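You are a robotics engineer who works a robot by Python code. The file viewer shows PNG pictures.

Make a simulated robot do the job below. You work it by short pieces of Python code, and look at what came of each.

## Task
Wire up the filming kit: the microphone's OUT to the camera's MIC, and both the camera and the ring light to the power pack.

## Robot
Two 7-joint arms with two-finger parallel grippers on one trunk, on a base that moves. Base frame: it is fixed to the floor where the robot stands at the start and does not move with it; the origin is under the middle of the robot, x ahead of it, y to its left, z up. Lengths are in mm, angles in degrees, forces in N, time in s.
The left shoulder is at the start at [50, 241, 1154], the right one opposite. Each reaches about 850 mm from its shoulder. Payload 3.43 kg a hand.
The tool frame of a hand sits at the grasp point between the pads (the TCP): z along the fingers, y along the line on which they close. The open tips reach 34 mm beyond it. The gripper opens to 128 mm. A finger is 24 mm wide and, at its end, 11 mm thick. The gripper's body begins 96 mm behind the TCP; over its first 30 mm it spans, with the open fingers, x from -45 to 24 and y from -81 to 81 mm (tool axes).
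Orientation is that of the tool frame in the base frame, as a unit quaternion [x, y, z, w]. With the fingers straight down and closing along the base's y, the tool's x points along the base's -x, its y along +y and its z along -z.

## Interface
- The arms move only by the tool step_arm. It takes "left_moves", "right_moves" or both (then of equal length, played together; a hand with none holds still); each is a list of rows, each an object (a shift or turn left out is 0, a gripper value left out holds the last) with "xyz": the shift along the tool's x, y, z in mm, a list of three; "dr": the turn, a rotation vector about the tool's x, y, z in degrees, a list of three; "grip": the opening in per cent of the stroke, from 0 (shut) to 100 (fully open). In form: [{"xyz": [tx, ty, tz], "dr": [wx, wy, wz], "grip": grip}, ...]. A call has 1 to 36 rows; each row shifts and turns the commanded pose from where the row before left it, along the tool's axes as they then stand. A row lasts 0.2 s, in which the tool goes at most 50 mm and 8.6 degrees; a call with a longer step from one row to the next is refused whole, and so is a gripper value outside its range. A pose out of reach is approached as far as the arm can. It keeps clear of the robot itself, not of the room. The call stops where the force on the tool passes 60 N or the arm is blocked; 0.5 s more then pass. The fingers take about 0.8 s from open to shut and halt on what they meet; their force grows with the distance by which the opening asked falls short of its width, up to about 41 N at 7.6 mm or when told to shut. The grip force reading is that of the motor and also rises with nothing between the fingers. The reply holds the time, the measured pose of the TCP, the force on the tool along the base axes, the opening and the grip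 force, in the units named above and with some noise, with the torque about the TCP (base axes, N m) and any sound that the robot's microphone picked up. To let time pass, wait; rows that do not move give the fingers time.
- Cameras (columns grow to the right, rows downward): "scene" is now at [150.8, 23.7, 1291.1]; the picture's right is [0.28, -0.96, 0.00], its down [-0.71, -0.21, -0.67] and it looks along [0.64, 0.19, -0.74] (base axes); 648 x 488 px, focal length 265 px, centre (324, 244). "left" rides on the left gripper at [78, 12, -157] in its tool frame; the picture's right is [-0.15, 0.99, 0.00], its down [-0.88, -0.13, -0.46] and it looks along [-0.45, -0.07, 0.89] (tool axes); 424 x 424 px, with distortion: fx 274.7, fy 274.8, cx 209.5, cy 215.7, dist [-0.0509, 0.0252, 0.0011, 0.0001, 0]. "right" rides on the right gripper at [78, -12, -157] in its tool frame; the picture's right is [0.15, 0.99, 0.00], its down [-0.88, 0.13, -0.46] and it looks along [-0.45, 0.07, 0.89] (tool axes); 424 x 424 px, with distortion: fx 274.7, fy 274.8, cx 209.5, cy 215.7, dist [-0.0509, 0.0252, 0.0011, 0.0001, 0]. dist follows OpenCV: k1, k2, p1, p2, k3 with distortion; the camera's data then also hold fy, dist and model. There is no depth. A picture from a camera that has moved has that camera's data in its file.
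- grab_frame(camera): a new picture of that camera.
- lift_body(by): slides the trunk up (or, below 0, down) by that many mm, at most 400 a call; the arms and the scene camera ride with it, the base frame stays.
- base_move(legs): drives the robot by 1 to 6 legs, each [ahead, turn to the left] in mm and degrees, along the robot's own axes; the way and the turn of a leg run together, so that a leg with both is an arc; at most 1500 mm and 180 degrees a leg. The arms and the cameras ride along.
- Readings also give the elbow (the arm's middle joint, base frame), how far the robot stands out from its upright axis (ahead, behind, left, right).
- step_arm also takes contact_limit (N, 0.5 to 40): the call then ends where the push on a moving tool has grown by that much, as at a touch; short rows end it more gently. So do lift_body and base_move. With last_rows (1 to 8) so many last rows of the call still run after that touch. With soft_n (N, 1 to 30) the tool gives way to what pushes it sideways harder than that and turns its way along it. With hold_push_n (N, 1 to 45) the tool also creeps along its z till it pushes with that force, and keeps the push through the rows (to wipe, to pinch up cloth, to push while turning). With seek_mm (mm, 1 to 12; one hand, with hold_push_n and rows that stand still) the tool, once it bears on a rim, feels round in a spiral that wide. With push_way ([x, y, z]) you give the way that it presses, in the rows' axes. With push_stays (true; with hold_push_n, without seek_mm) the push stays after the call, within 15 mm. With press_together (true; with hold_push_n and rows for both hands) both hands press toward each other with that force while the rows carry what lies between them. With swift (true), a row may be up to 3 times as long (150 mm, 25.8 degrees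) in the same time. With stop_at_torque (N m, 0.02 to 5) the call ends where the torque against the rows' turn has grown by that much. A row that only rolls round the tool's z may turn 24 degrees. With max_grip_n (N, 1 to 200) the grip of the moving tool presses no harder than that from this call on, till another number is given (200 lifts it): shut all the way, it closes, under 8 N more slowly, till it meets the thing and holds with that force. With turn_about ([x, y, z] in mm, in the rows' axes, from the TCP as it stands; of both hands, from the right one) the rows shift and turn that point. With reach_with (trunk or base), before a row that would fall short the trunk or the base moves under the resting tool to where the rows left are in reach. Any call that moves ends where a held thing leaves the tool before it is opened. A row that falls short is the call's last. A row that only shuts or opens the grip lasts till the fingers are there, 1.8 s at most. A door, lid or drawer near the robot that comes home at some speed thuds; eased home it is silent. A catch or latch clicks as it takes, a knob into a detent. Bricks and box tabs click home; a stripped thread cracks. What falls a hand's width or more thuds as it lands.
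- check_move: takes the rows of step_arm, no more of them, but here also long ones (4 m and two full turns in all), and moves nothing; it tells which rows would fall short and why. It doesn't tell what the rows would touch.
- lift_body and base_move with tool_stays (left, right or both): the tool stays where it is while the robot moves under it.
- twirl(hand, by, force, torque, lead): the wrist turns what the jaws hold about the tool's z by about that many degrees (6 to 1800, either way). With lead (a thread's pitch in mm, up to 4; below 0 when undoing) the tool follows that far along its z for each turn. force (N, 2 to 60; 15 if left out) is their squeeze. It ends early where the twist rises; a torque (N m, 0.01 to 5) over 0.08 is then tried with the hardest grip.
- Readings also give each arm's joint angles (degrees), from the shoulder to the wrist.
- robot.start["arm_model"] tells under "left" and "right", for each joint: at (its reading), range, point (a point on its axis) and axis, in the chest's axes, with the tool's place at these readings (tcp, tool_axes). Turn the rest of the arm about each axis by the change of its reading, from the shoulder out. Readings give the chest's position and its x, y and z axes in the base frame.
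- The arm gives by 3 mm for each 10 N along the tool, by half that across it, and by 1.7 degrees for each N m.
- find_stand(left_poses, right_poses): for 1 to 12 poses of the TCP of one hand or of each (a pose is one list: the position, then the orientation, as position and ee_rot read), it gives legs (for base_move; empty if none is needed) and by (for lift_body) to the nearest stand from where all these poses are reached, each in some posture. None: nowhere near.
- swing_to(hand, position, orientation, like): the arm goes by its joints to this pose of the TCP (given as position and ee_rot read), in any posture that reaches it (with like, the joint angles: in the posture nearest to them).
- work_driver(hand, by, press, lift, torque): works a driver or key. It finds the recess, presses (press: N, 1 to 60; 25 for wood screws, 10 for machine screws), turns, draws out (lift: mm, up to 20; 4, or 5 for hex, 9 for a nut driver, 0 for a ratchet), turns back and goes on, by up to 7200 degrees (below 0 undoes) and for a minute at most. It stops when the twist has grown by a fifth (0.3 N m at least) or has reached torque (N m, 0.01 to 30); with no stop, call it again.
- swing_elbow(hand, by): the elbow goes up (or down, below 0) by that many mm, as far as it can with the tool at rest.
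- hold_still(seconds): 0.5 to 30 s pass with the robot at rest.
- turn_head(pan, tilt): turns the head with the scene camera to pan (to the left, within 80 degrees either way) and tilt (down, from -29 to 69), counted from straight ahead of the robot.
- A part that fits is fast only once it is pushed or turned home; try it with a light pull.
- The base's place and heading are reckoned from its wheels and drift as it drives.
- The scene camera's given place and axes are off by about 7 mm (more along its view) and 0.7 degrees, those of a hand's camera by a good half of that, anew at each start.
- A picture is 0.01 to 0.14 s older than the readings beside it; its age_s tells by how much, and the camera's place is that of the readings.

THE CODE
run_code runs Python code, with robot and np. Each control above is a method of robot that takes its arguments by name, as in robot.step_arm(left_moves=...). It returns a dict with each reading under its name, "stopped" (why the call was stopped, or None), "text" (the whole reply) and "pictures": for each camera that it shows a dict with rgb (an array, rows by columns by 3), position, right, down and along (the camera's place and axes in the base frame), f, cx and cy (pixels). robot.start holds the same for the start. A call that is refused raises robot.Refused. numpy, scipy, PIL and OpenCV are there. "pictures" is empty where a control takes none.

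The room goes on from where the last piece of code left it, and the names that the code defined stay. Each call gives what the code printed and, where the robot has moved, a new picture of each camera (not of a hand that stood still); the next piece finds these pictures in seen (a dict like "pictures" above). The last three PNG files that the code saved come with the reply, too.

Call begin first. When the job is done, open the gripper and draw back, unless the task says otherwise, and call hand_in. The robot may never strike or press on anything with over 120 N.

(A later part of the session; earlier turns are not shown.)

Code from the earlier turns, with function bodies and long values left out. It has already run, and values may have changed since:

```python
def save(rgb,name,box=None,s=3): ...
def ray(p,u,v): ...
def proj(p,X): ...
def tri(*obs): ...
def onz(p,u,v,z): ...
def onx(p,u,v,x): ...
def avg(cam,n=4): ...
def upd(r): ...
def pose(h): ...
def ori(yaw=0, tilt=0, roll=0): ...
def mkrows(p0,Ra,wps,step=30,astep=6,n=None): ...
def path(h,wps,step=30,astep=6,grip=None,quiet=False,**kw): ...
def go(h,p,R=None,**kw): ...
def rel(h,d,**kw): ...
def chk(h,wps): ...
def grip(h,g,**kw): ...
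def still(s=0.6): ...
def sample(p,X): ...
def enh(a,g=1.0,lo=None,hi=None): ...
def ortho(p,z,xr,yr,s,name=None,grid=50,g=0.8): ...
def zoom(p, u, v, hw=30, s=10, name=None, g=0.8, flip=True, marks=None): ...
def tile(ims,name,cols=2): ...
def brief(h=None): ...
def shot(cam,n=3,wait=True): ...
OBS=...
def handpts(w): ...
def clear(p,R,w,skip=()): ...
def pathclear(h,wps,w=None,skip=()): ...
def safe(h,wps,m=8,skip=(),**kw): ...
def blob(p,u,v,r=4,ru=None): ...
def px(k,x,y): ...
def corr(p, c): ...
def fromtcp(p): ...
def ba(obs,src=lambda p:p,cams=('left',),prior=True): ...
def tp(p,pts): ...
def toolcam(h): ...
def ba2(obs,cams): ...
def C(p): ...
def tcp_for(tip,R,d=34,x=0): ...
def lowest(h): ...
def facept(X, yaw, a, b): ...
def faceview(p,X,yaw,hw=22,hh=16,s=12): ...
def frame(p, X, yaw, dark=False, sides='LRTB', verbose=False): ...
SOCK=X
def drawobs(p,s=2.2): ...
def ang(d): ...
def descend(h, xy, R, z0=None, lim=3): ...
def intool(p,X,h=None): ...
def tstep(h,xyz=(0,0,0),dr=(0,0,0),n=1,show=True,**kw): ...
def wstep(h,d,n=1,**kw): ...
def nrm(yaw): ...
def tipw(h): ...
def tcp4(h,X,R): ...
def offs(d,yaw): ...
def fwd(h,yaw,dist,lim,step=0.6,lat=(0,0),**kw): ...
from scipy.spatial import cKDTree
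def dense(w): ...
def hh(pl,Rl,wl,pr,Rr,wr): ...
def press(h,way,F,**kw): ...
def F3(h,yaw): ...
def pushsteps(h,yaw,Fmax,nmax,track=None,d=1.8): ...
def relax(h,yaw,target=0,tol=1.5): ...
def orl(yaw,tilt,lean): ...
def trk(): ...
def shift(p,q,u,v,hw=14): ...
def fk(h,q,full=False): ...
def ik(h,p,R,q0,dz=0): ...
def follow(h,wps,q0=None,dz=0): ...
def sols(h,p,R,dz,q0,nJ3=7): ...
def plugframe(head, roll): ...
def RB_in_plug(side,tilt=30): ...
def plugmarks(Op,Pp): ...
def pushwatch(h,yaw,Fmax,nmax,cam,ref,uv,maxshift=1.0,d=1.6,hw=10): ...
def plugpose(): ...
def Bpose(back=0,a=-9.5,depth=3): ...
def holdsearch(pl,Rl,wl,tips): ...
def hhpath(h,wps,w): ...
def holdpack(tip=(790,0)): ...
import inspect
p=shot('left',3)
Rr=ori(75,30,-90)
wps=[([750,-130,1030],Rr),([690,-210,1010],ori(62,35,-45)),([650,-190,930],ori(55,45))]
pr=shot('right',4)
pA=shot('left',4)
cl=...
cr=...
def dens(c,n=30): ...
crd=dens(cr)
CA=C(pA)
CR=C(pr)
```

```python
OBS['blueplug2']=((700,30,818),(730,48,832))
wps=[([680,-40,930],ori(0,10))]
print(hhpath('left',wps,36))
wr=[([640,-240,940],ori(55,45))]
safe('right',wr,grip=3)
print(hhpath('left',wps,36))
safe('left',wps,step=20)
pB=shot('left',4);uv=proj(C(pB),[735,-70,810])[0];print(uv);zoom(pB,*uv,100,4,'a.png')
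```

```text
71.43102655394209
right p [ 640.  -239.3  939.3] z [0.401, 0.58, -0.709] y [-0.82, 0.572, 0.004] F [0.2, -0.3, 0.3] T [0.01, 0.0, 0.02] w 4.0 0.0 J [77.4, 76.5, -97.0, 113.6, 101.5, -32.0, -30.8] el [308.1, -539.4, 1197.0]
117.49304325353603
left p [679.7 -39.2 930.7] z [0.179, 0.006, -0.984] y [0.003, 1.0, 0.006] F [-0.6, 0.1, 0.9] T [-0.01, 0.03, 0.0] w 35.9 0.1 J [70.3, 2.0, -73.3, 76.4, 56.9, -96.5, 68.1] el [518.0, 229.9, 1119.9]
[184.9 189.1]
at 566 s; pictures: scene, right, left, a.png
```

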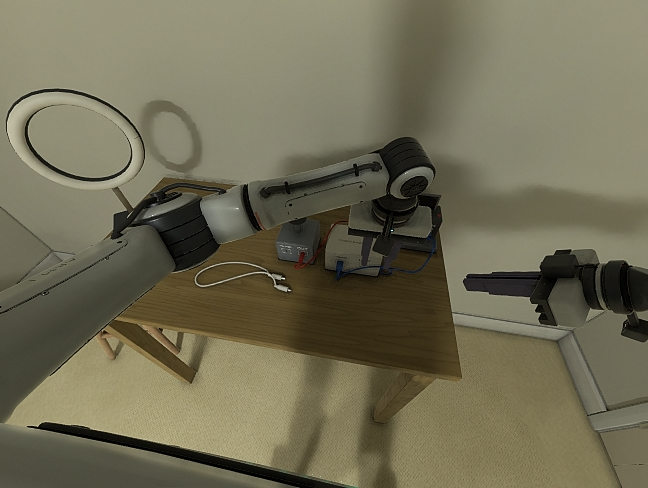

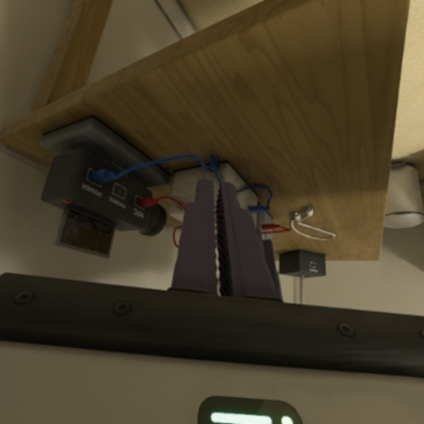

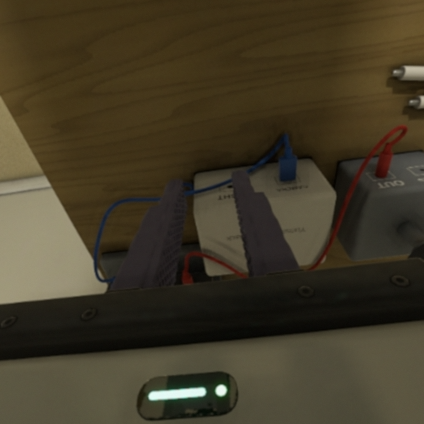

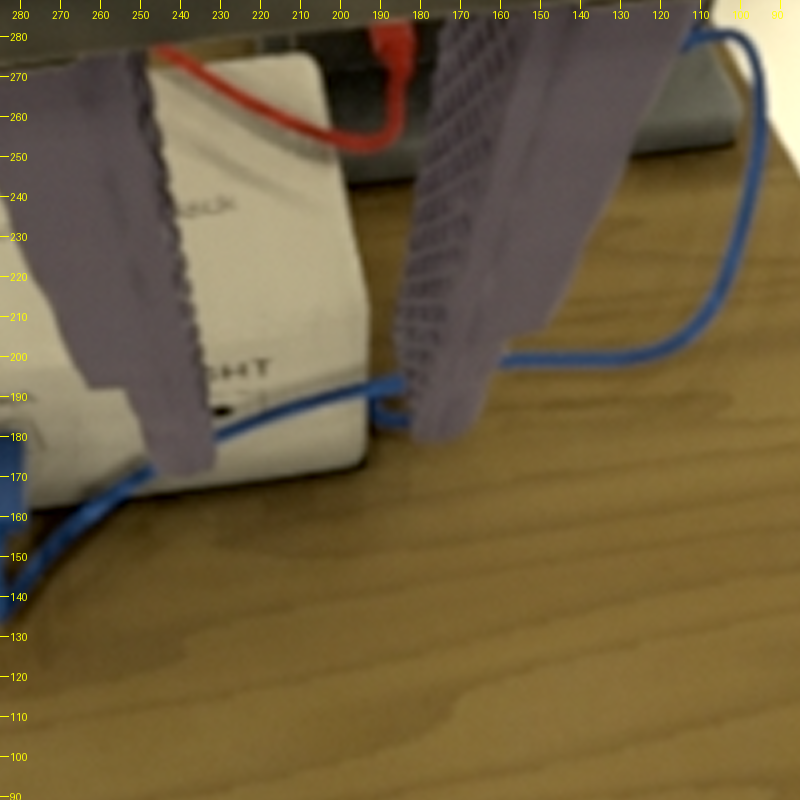

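```python
CB=C(pB)
def match(A,ca,B,cb,rng=(150,400)):
    cbd=dens(np.array(cb,float));t=cKDTree(cbd)
    for u,v in ca:
        o,d=ray(A,u,v);X=o+np.outer(np.arange(*rng,0.25),d);dd,ii=t.query(proj(B,X));k=dd.argmin();print((u,v),X[k].round(1),dd[k].round(2),cbd[ii[k]].round(1))
match(CB,[(160,199),(140,199.5),(120,201),(106,215),(98,240)],CR,[(200,158),(195,156),(190,151),(183,143),(175,139),(160,139),(140,141),(120,147),(100,155)])
print(tri((CA,103,175),(CB,184,183.5),(CR,200,140.5)))
print(tri((CA,92,196),(CR,202,157)))
print(tri((CA,82,189),(CR,198,150)))
print('red',tri((CB,192,253),(CR,163,190)))
```

```text
(160, 199) [741.7 -99.9 812.6] 0.0 [192.1 153.1]
(140, 199.5) [ 735.7 -120.6  817.3] 0.02 [186.1 146.5]
(120, 201) [ 730.  -140.2  823.8] 0.09 [179.4 141.2]
(106, 215) [ 741.3 -158.7  830.2] 0.08 [158.9 139.1]
(98, 240) [ 766.2 -174.7  840.8] 0.14 [127.4 144.8]
(array([746.6, -77.3, 779.1]), array([2.2, 3. , 1.8]))
(array([739.1, -83.5, 810.7]), array([1.7, 1.7]))
(array([737.3, -93.8, 804.7]), array([1.1, 1.1]))
red (array([802. , -73.4, 842.4]), array([0.7, 0.7]))
at 566 s; pictures: none, as the robot has not moved
```

```python
grip('left',2)
R=ori(0,8)
wps=[(tcp_for([772,-93,885],R),R)]
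print(hhpath('left',wps,4),pathclear('left',wps))
w2=wps+[(tcp_for([772,-93,788],R),R),(tcp_for([690,-93,788],R),R)]
print(hhpath('left',w2,4),pathclear('left',w2,skip=('table',)))
safe('left',wps,step=20)
p=shot('left',2);zoom(p,212,200,100,4,'a.png')
```

```text
left p [679.9 -39.1 930.7] z [0.179, 0.006, -0.984] y [0.001, 1.0, 0.006] F [-1.1, 0.2, 0.8] T [0.02, 0.03, 0.02] w 3.4 0.1 J [70.3, 2.0, -73.2, 76.3, 56.9, -96.5, 68.1] el [518.0, 229.9, 1119.9]
109.14002245207287 {'pack': 32.4, 'redplug2': 52.5, 'cambody': 75.1}
24.940058629191967 {'pack': 13.3, 'redplug2': 41.1, 'camplate': 52.1}
Traceback (most recent call last):
  File "code126", line 7, in <module>
    safe('left',wps,step=20)
    ~~~~^^^^^^^^^^^^^^^^^^^^
  File "code19", line 44, in safe
    if not t.startswith('every row is in reach'): raise Exception(t)
                                                  ^^^^^^^^^^^^^^^^^^
Exception: left hand would fall short: row 3 (row 3: the arm would meet the robot's body; short by 17.0 mm and 0.0 degrees; no clear posture reaches the last pose from here; it does with the base 100.0 mm ahead and 0.0 to the left; it does with the tool turned by [0.0, -15.0, 0.0] degrees about the base axes; with reach_with the robot looks for a place from which the rows are in reach)
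at 567 s; pictures: scene, left
```

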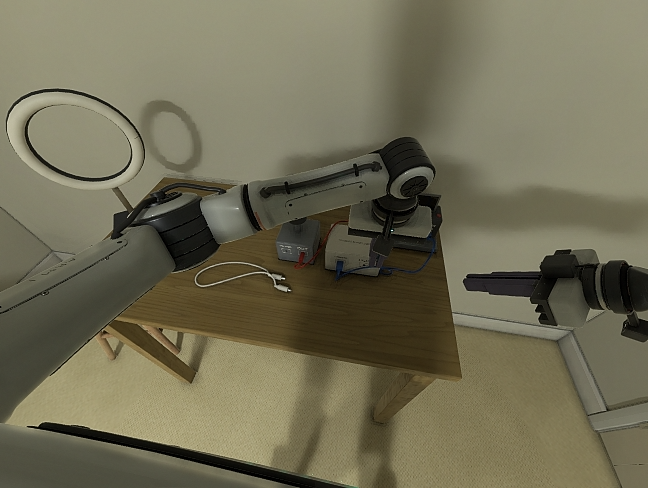

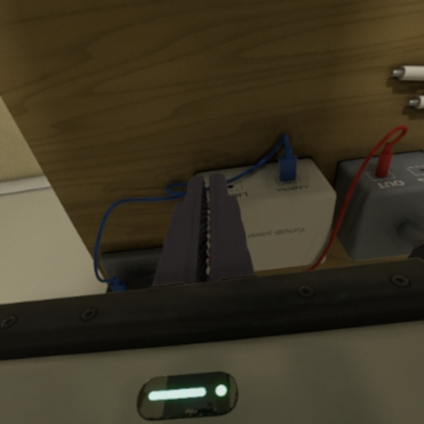

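```python
safe('left',[([630,90,940],ori(-25,25))],step=25,grip=50)
for R in [ori(0,8),ori(10,10),ori(15,15),ori(0,0)]:
    wps=[([680,-170,960],ori(25,25)),(tcp_for([772,-95,885],R),R)]
    w2=wps+[(tcp_for([772,-95,788],R),R),(tcp_for([690,-95,788],R),R)]
    p_,R_=pose('right')
    print(hhpath('right',w2,4),pathclear('right',w2,skip=('table',)),robot.check_move(right_moves=mkrows(p_,R_,w2,45,8))['text'][:300])
```

```text
left p [627.9  87.3 940.7] z [0.382, -0.185, -0.905] y [0.427, 0.904, -0.005] F [-0.9, 0.4, -0.4] T [0.0, 0.01, 0.02] w 63.8 0.0 J [64.8, 38.9, -74.5, 120.0, 53.0, -82.9, 52.0] el [454.7, 417.5, 1112.7]
47.3094746176342 {'pack': 15.0, 'redplug2': 41.1, 'camplate': 52.1} every row is in reach
52.758460459415154 {'pack': 14.2, 'redplug2': 39.5, 'camplate': 50.1} every row is in reach
55.02331305915084 {'pack': 14.8, 'redplug2': 38.7, 'camplate': 49.4} every row is in reach
55.8802264049048 {'pack': 15.0, 'redplug2': 41.0, 'camplate': 52.0} every row is in reach
at 569 s; pictures: scene, left
```

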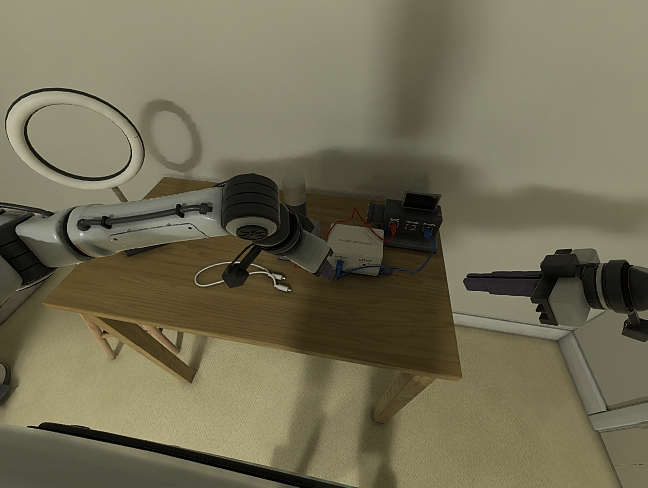

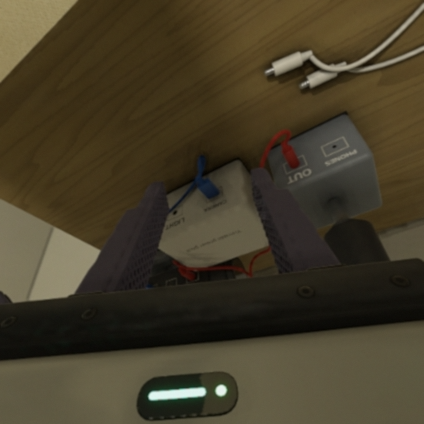

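```python
safe('left',[([610,100,940],ori(-40,25))],step=25,grip=60)
R=ori(10,10)
wps=[([680,-170,960],ori(25,25)),(tcp_for([770,-95,885],R),R)]
print(hhpath('right',wps,4))
safe('right',wps,step=25)
p=shot('right',2);zoom(p,212,180,100,4,'a.png')
go('right',tcp_for([770,-95,789],R),R,step=8,contact_limit=4)
p=shot('right',2);zoom(p,212,180,100,4,'b.png')
```

```text
left p [611.4 100.  940. ] z [0.327, -0.272, -0.905] y [0.64, 0.769, 0.0] F [-0.4, 0.0, 0.1] T [-0.01, -0.02, -0.03] w 76.6 0.0 J [64.3, 45.4, -74.1, 123.0, 59.1, -76.5, 35.3] el [434.3, 448.3, 1121.0]
130.54407172959628
right p [765.  -94.3 919.9] z [0.172, 0.029, -0.985] y [-0.172, 0.985, -0.001] F [-0.1, 0.3, -0.2] T [0.04, 0.0, 0.01] w 4.0 0.0 J [86.4, 17.7, -96.2, 68.3, 82.8, -74.6, 42.1] el [522.2, -318.1, 1195.1]
right p [761.7 -95.8 822.3] z [0.174, 0.029, -0.984] y [-0.172, 0.985, -0.001] F [0.3, 0.6, -0.9] T [0.02, 0.02, 0.0] w 4.0 0.1 J [76.5, 14.7, -99.0, 61.1, 77.3, -65.2, 40.7] el [514.4, -302.4, 1143.8]
at 578 s; pictures: scene, right, left, a.png, b.png
```

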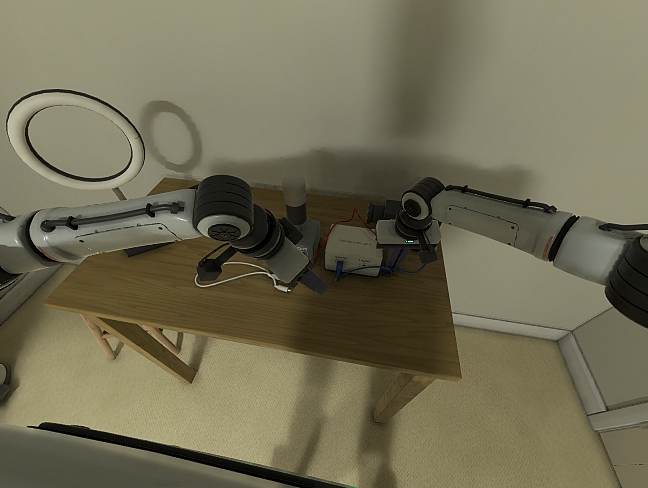

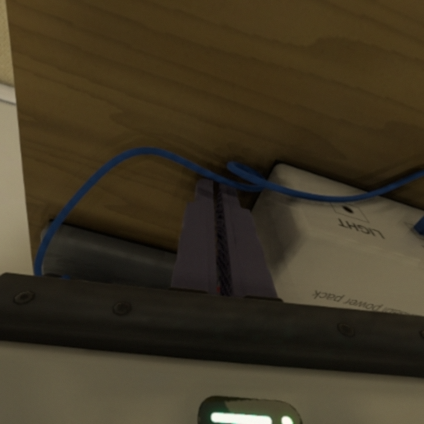

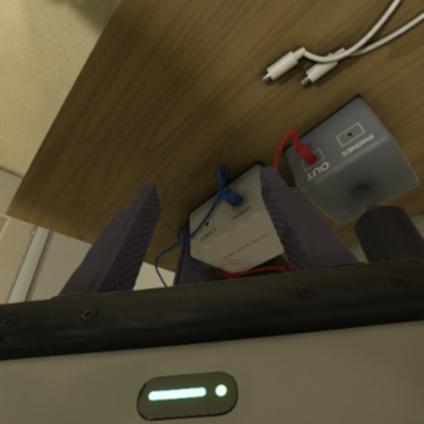

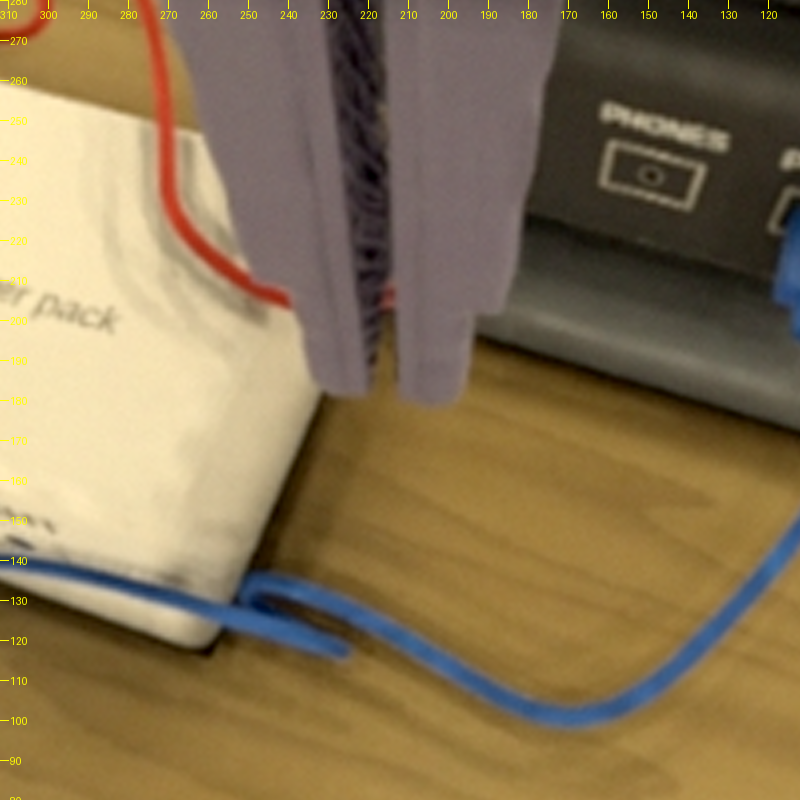

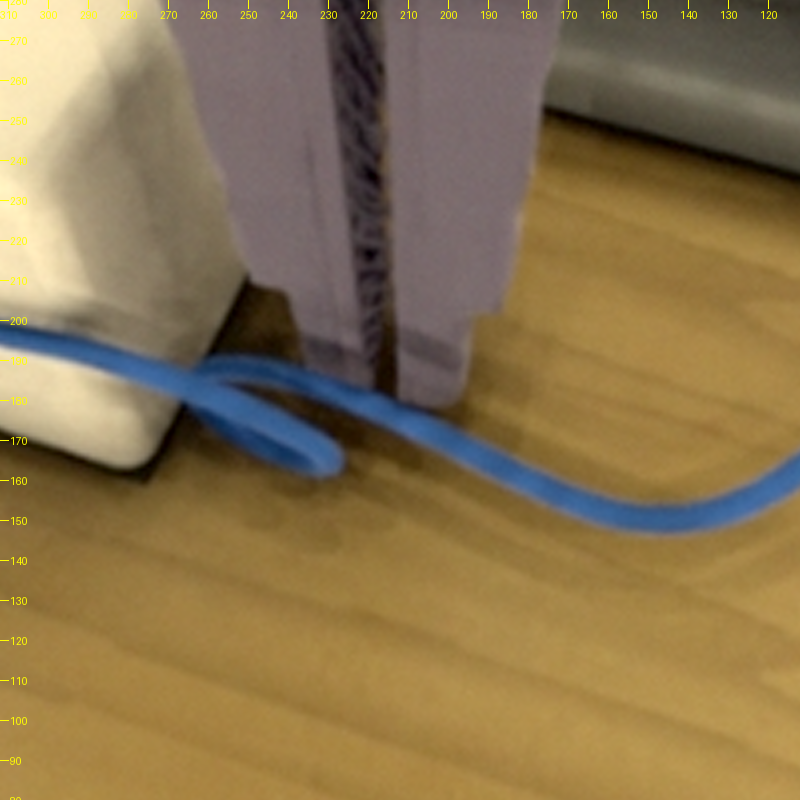

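```python
R=ori(10,10)
path('right',[(tcp_for([725,-90,786],R),R),(tcp_for([685,-80,786],R),R)],step=5,contact_limit=3)
p=shot('right',2);zoom(p,230,170,150,3,'a.png')
```

```text
right p [687.1 -84.6 819.9] z [0.172, 0.029, -0.985] y [-0.174, 0.985, -0.001] F [0.7, -1.1, 0.2] T [0.0, 0.01, 0.02] w 4.0 0.0 J [77.2, 21.6, -102.4, 83.7, 70.6, -66.5, 58.0] el [506.7, -340.5, 1149.4]
  >> ["stopped in row 18 (right hand): the force on the tool changed by as much as was asked; the commanded pose now lies on the row's line, as far along as the tool got"]
at 583 s; pictures: scene, right, a.png
```

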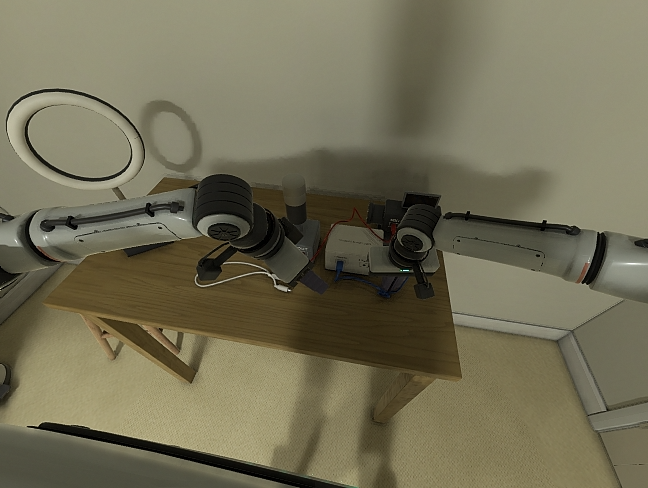

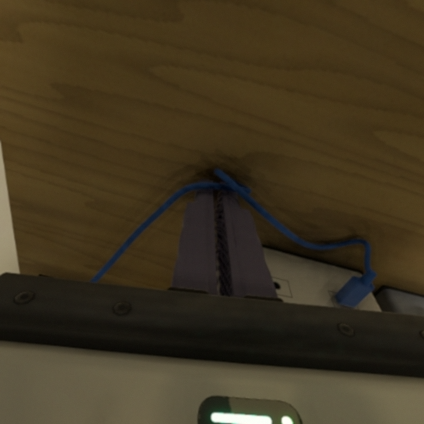

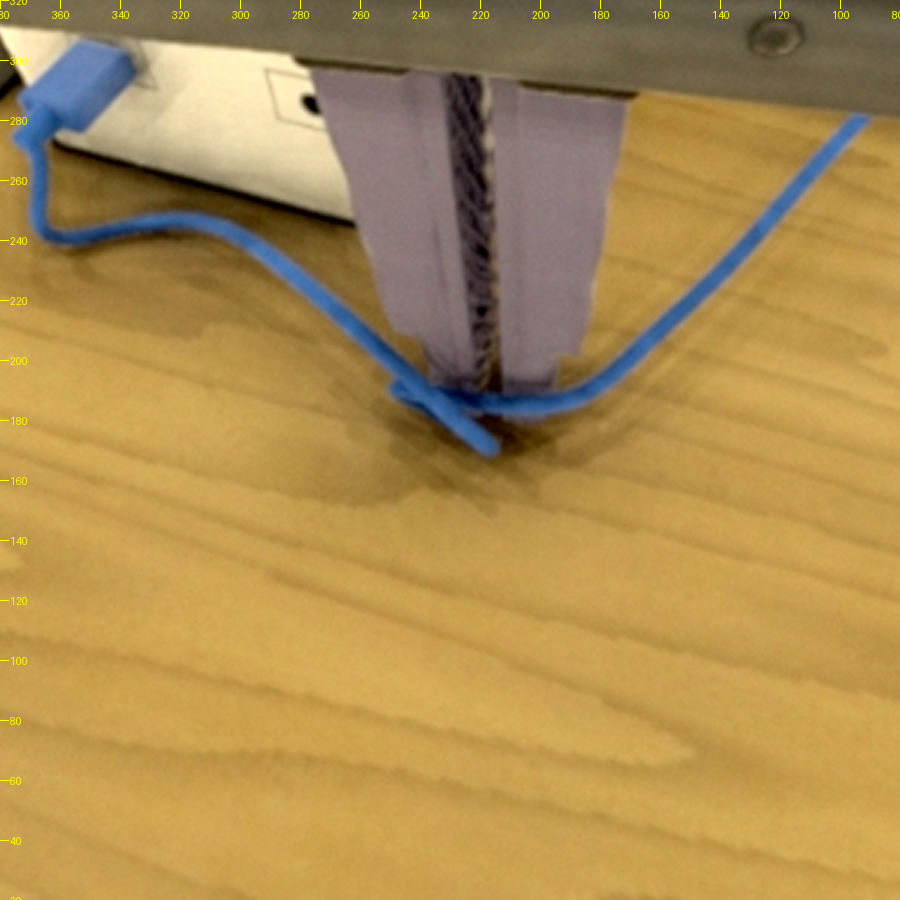

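```python
R=ori(10,10)
path('right',[(tcp_for([735,-95,787],R),R),(tcp_for([755,-98,800],R),R),(tcp_for([755,-98,885],R),R)],step=8)
p=shot('right',2);zoom(p,230,140,130,3,'a.png')
p2=shot('left',3);uv=proj(C(p2),SOCK['pl'])[0];zoom(p2,*uv,50,8,'b.png')
```

```text
right p [748.2 -97.9 916.6] z [0.163, 0.03, -0.986] y [-0.174, 0.985, 0.001] F [0.6, 0.3, -0.3] T [0.02, -0.02, -0.02] w 4.0 0.2 J [85.7, 20.3, -95.4, 73.6, 81.3, -75.4, 44.8] el [518.1, -331.5, 1190.2]
at 588 s; pictures: scene, right, a.png, b.png
```

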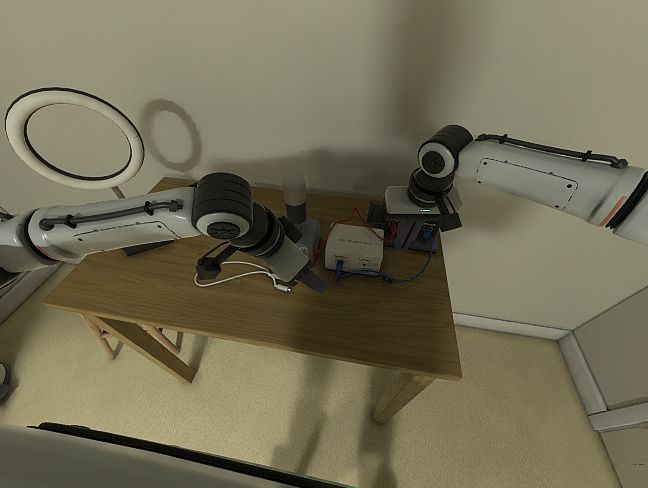

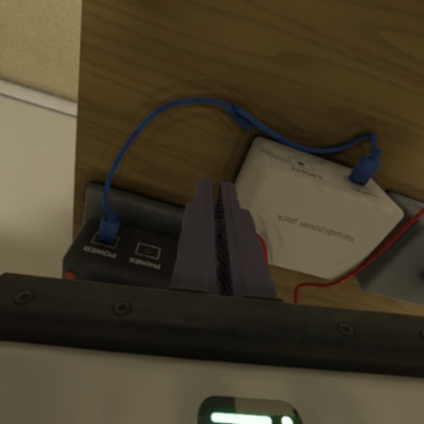

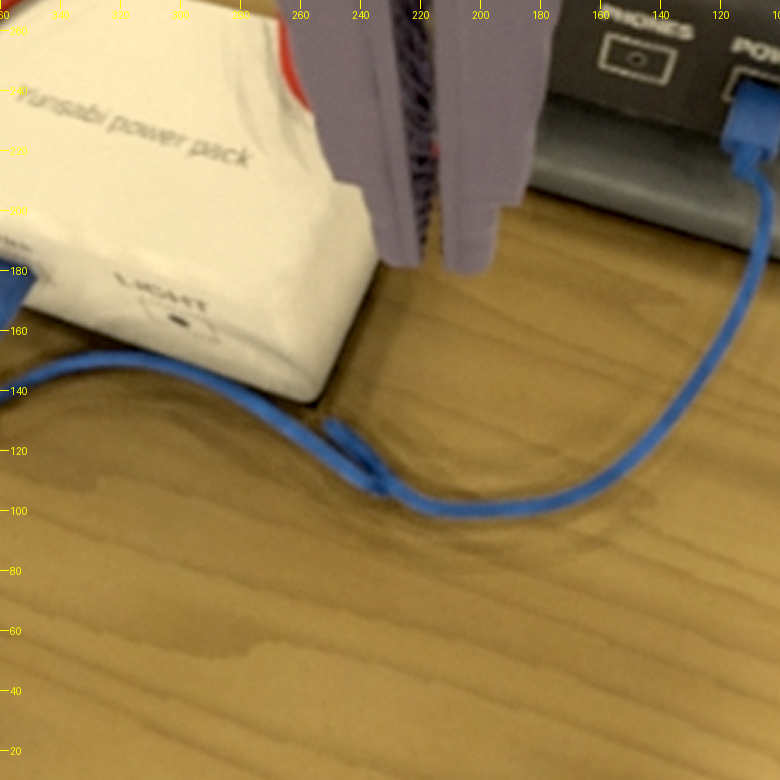

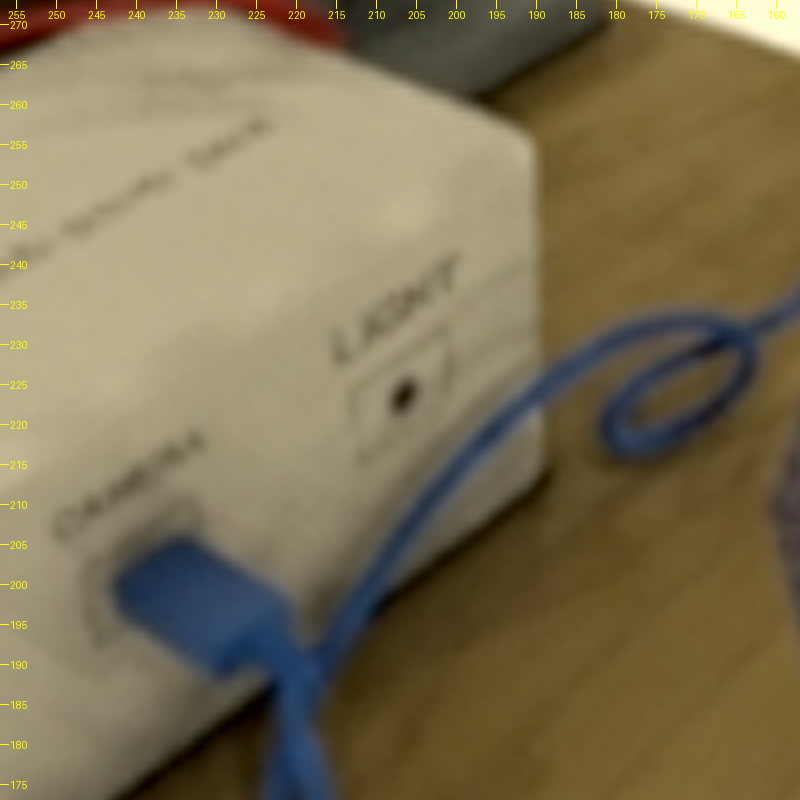

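```python
match(C(p2),[(213,196),(208,205),(202,213),(196,219),(190,224),(180,230.5),(172,233)],C(p),[(360,139),(340,147),(320,151),(300,149),(280,141),(260,126),(240,111),(233,108)],rng=(200,400))
print(tri((C(p2),206.6,223.6),(C(p),300.5,163),(CA,147.3,191.3)))
wps=[([700,-160,970],ori(25,25)),([650,-190,930],ori(55,45))]
safe('right',wps,step=25)
safe('left',[([640,190,930],ori(-90,20))],step=25,grip=60)
pW1=shot('left',4);zoom(pW1,212,160,150,3,'a.png')
ortho(C(pW1),786,(560,740),(100,400),3,'b.png')
```

```text
(213, 196) [721.7   3.  796.9] 0.61 [320.2 151. ]
(208, 205) [717.7  -4.1 810.6] 0.39 [320.2 151. ]
(202, 213) [718.6 -17.7 815.5] 0.04 [308.5 149.8]
(196, 219) [719.9 -31.8 816.8] 0.03 [294.4 146.8]
(190, 224) [718.7 -43.5 819.2] 0.06 [283.8 142.5]
(180, 230.5) [713.8 -60.1 823.3] 0.18 [269.8 133.3]
(172, 233) [708.  -71.3 824. ] 3.04 [259.2 125.4]
(array([730.1, -21.8, 824.9]), array([0.8, 0.7, 0.8]))
right p [ 650.8 -190.6  930.2] z [0.407, 0.583, -0.703] y [-0.82, 0.572, -0.001] F [0.4, 0.2, -0.2] T [0.02, 0.06, 0.03] w 4.0 0.1 J [79.7, 69.2, -100.6, 114.4, 89.6, -28.7, -15.8] el [346.7, -524.4, 1184.1]
left p [638.8 191.9 929.8] z [-0.004, -0.345, -0.938] y [1.0, -0.006, -0.002] F [-0.1, -0.9, -0.1] T [0.01, -0.04, 0.02] w 76.6 0.1 J [67.4, 52.0, -71.3, 99.8, 91.0, -78.7, -46.0] el [412.9, 472.6, 1142.0]
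at 593 s; pictures: scene, right, left, a.png, b.png
```

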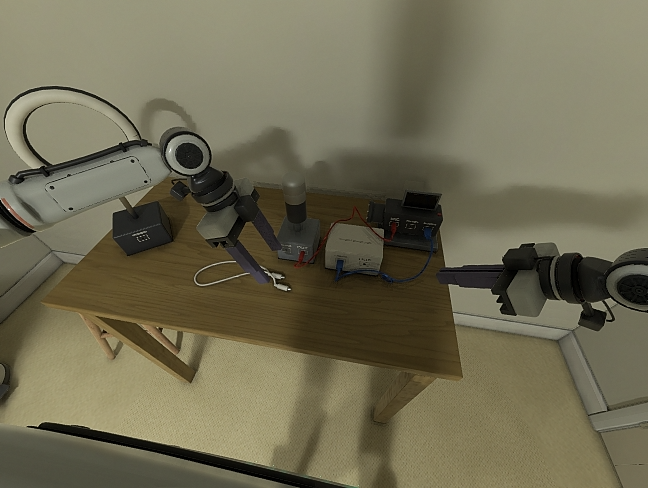

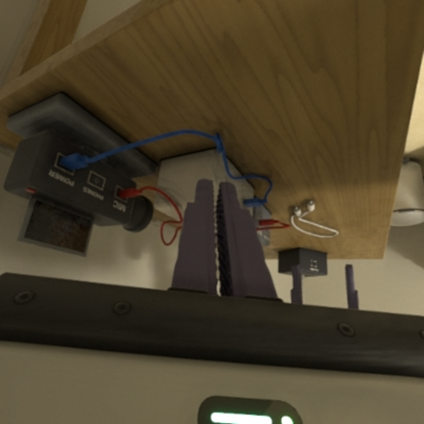

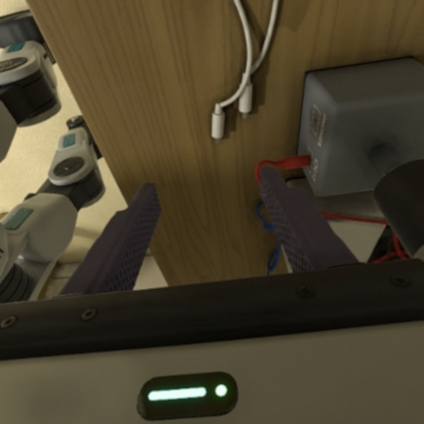

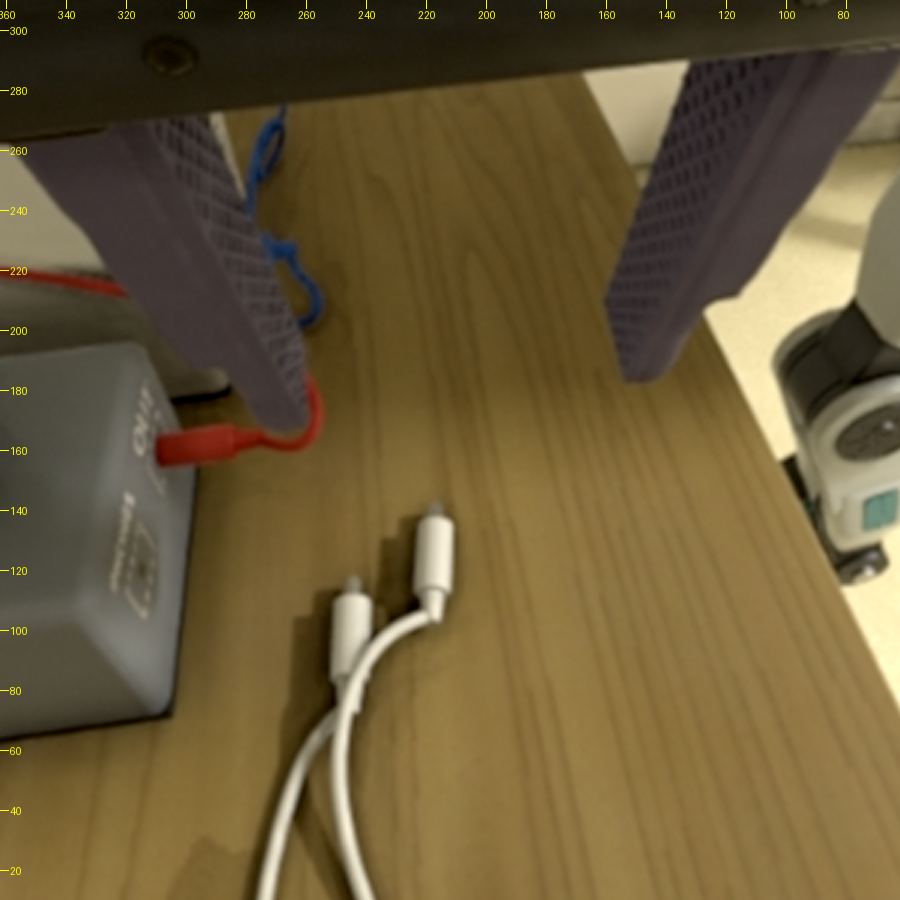

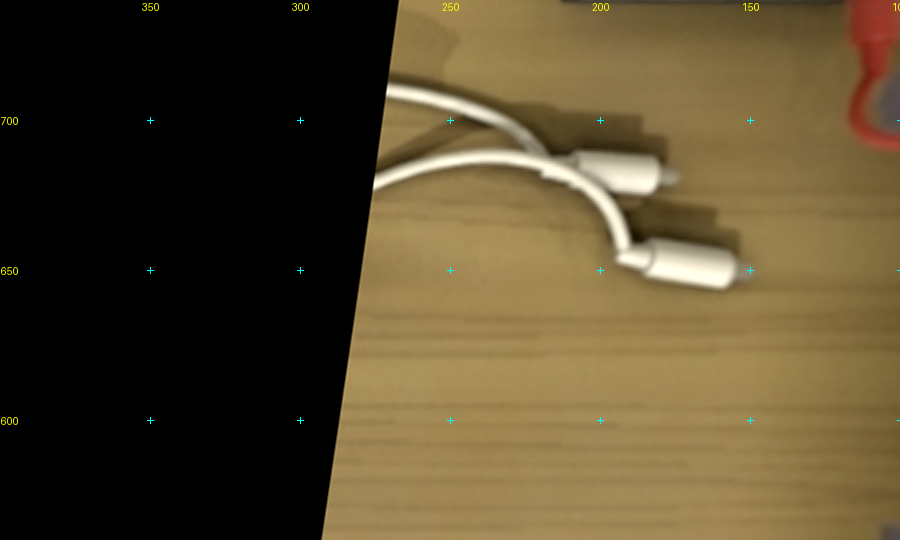

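```python
zoom(pW1,225,120,35,12,'a.png')
R=ori(-96,19)
safe('left',[(tcp_for([652,172,822],R),R)],step=15,grip=22)
pW2=shot('left',4);uv=proj(C(pW2),[652,170,786])[0];print(uv);zoom(pW2,uv[0]+8,uv[1],45,10,'b.png')
```

```text
left p [651.7 181.9 852.9] z [-0.032, -0.327, -0.945] y [0.995, -0.099, 0.001] F [-0.2, 0.3, 0.2] T [0.02, -0.02, -0.02] w 28.2 0.1 J [62.4, 45.7, -75.6, 90.1, 86.7, -73.0, -55.9] el [429.2, 448.2, 1110.2]
[208.4 163.1]
at 596 s; pictures: scene, left, a.png, b.png
```

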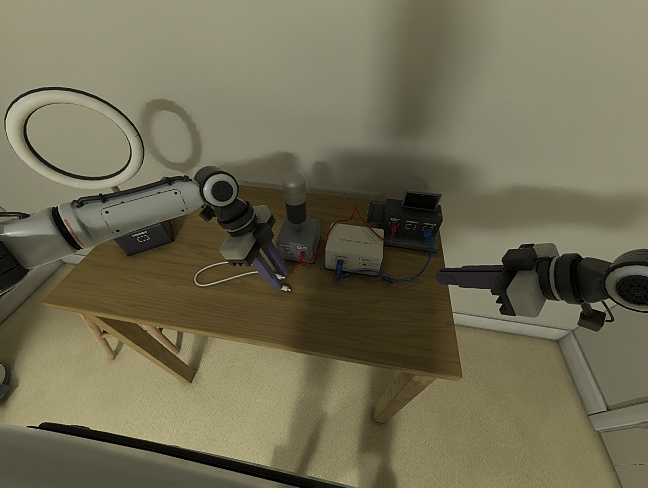

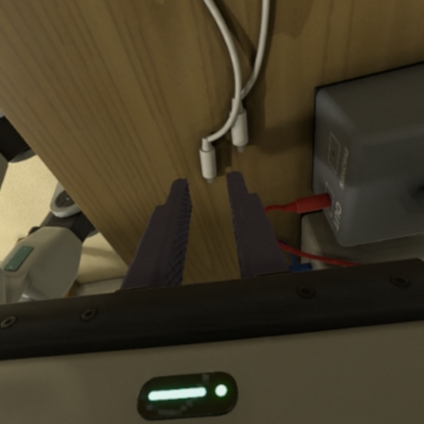

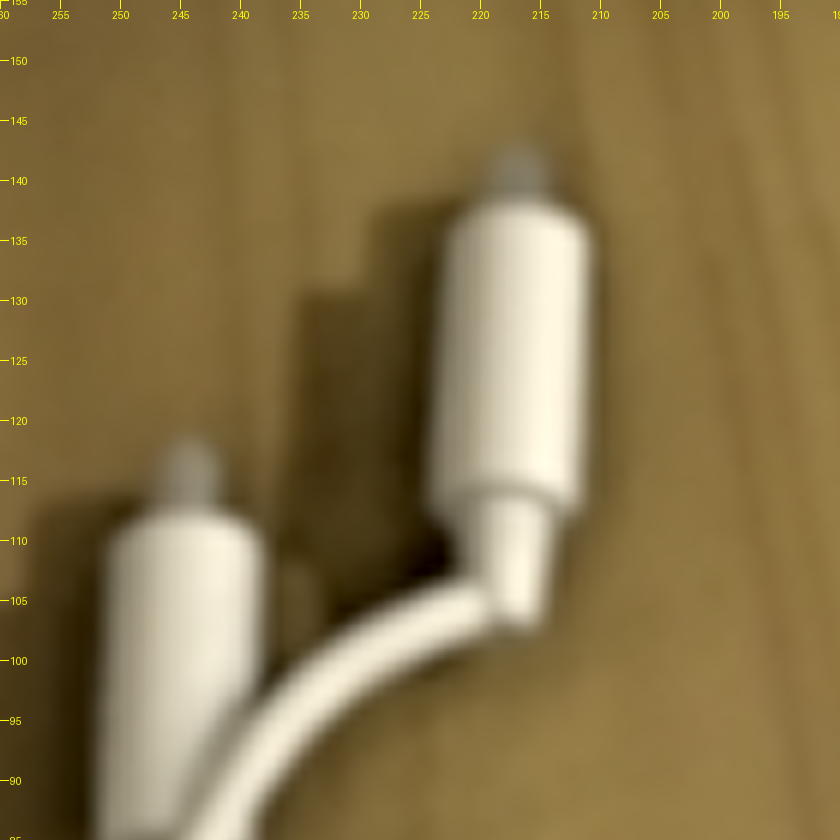

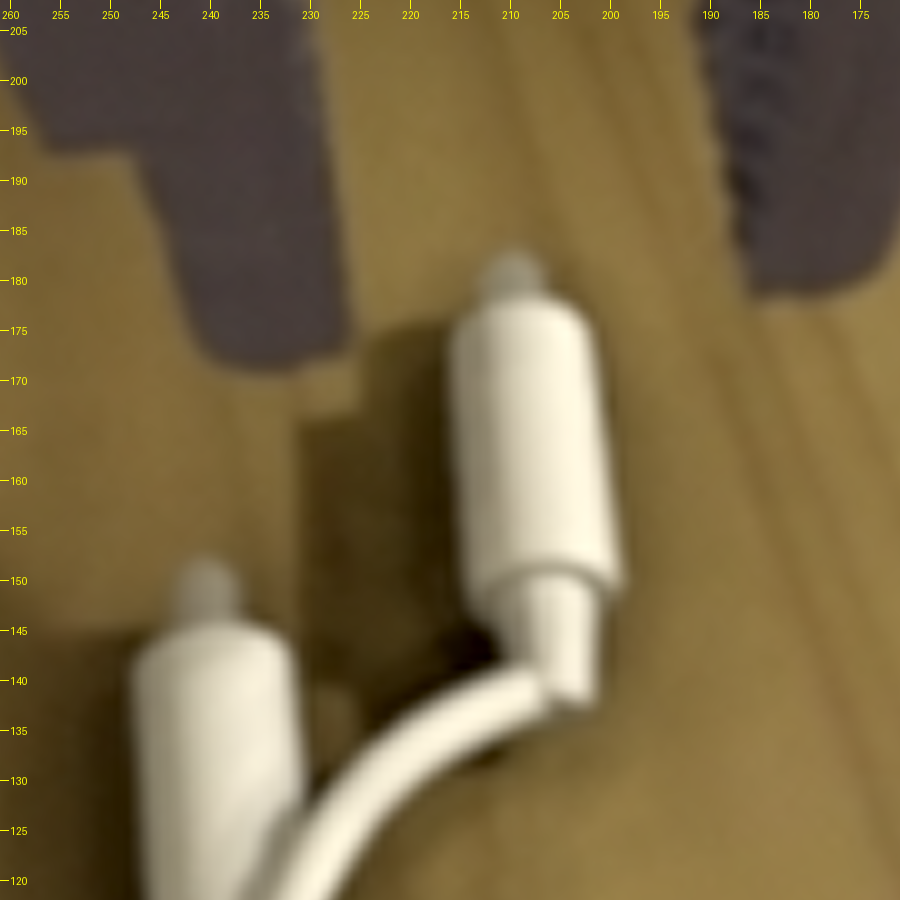

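```python
W1,W2=C(pW1),C(pW2)
for nm,a,b in [('tip',(216.7,141.8),(209.7,181.5)),('front',(216.9,135.0),(208.9,174.3)),('rear',(218.1,111.7),(206.6,148))]:
    print(nm,tri((W1,*a),(W2,*b)),onz(W1,*a,785.7),onz(W2,*b,785.7))
print('dia',np.linalg.norm(onz(W2,214.8,155,785.7)-onz(W2,199.6,156,785.7)))
print('B',onz(W2,240.5,150.5,785.7),onz(W2,239.8,141.5,785.7),onz(W2,231.5,141.5,785.7))
print('lead',[onz(W2,u,v,790).round(1) for u,v in[(208,139),(220,133),(228,124)]])
print(onz(C(p2),266,73,785.7))
```

```text
tip (array([649. , 152.5, 788.8]), array([0.3, 0.3])) [649.2 150.4 785.7] [648.4 150.3 785.7]
front (array([650.3, 161.5, 790.2]), array([0.2, 0.2])) [650.4 158.7 785.7] [649.6 158.3 785.7]
rear (array([654.6, 187.8, 791.2]), array([0., 0.])) [654.7 185.1 785.7] [654.  184.4 785.7]
dia 12.532859783820621
B [680.2 174.9 785.7] [680.9 183.3 785.7] [674.5 185.  785.7]
lead [array([657.4, 194.5, 790. ]), array([667.4, 197.1, 790. ]), array([674.6, 202.7, 790. ])]
[648.8 155.1 785.7]
at 596 s; pictures: none, as the robot has not moved
```

```python
R=ori(-99.3,19)
grip('left',16.5)
descend('left',(651.6,173.0),R)
p=shot('left',3);zoom(p,208,185,45,10,'a.png')
```

```text
left p [651.6 182.  852.9] z [-0.031, -0.325, -0.945] y [0.995, -0.101, 0.003] F [-0.3, 0.1, 1.0] T [0.0, 0.03, -0.01] w 21.1 0.1 J [62.4, 45.8, -75.6, 90.1, 86.7, -73.0, -55.8] el [424.2, 448.8, 1113.5]
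left p [654.4 185.1 815.7] z [-0.052, -0.32, -0.946] y [0.986, -0.165, 0.002] F [-0.2, 0.0, 0.8] T [-0.01, -0.01, 0.01] w 21.1 0.1 J [59.5, 43.2, -76.4, 84.6, 86.0, -70.8, -63.0] el [434.9, 436.0, 1095.4]
  >> ["stopped in row 9 (left hand): the force on the tool changed by as much as was asked; the commanded pose now lies on the row's line, as far along as the tool got"]
left p [654.4 185.1 815.7] z [-0.051, -0.321, -0.946] y [0.987, -0.163, 0.001] F [0.2, -0.7, 1.0] T [0.01, 0.0, 0.01] w 21.1 0.1 J [59.5, 43.2, -76.4, 84.6, 86.0, -70.8, -63.0] el [429.3, 440.1, 1097.6]
lowest 779.6236577426267 tip [652.6 174.2 783.5]
at 602 s; pictures: scene, left, a.png
```

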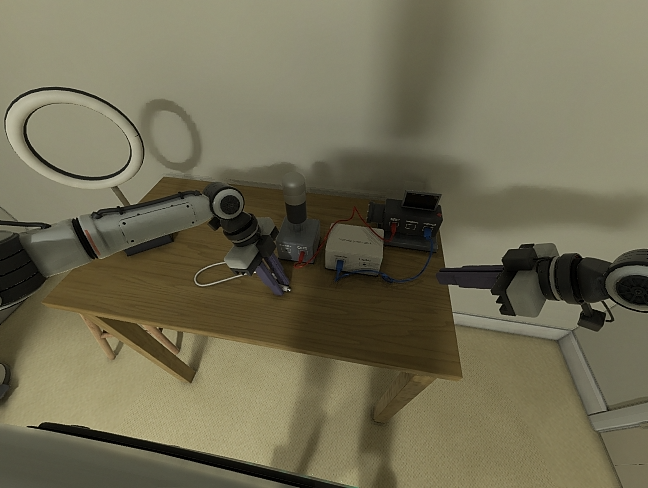

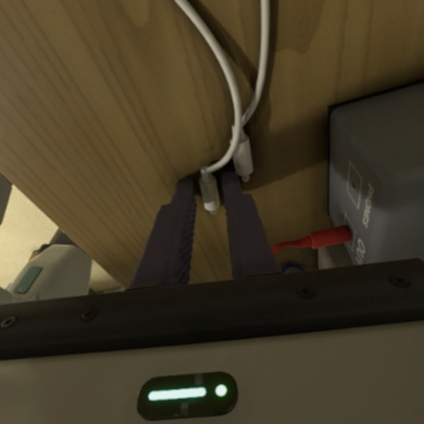

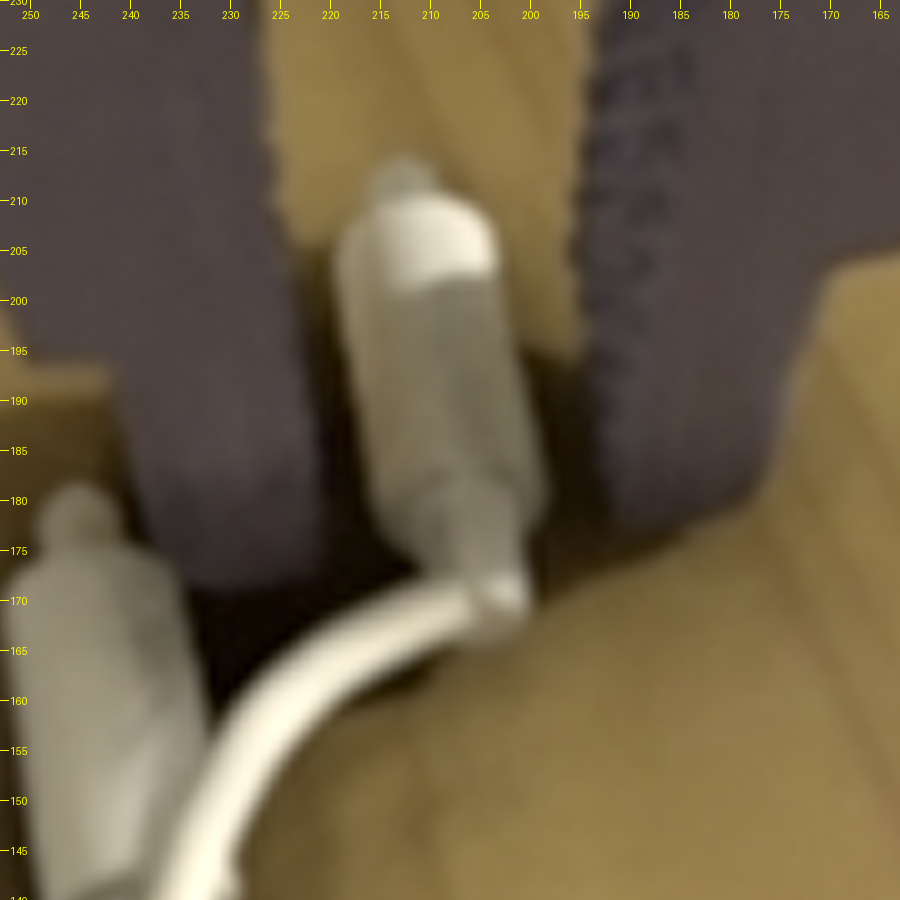

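```python
zc=lowest('left')+6.3
for nm,a in [('tip',(212.6,212.8)),('front',(211.4,205.5)),('rear',(207.2,179.5))]: X=onz(C(p),*a,zc);print(nm,X,intool(p,X))
grip('left',0,max_grip_n=200)
pG=shot('left',4);zoom(pG,208,190,35,12,'a.png');print(lowest('left'));brief('left')
```

```text
tip [649.1 151.9 785.9] [-22.2   0.1  39.1]
front [650.6 159.9 785.9] [-14.4   0.2  36.4]
rear [655.1 185.5 785.9] [10.1  0.5 28. ]
left p [654.4 185.2 815.7] z [-0.051, -0.321, -0.946] y [0.987, -0.163, 0.001] F [-0.3, -0.3, -0.2] T [-0.01, 0.0, -0.02] w 10.3 41.6 J [59.5, 43.2, -76.4, 84.6, 86.0, -70.8, -63.0] el [429.3, 440.1, 1097.6]
779.6313718585626
left p [654.5 185.1 815.7] z [-0.051, -0.321, -0.946] y [0.987, -0.163, 0.001] F [-0.4, 0.6, -0.6] T [-0.01, -0.04, 0.01] w 10.3 41.0 J [59.5, 43.2, -76.4, 84.6, 86.0, -70.8, -63.0] el [429.3, 440.1, 1097.6]
at 604 s; pictures: scene, left, a.png
```

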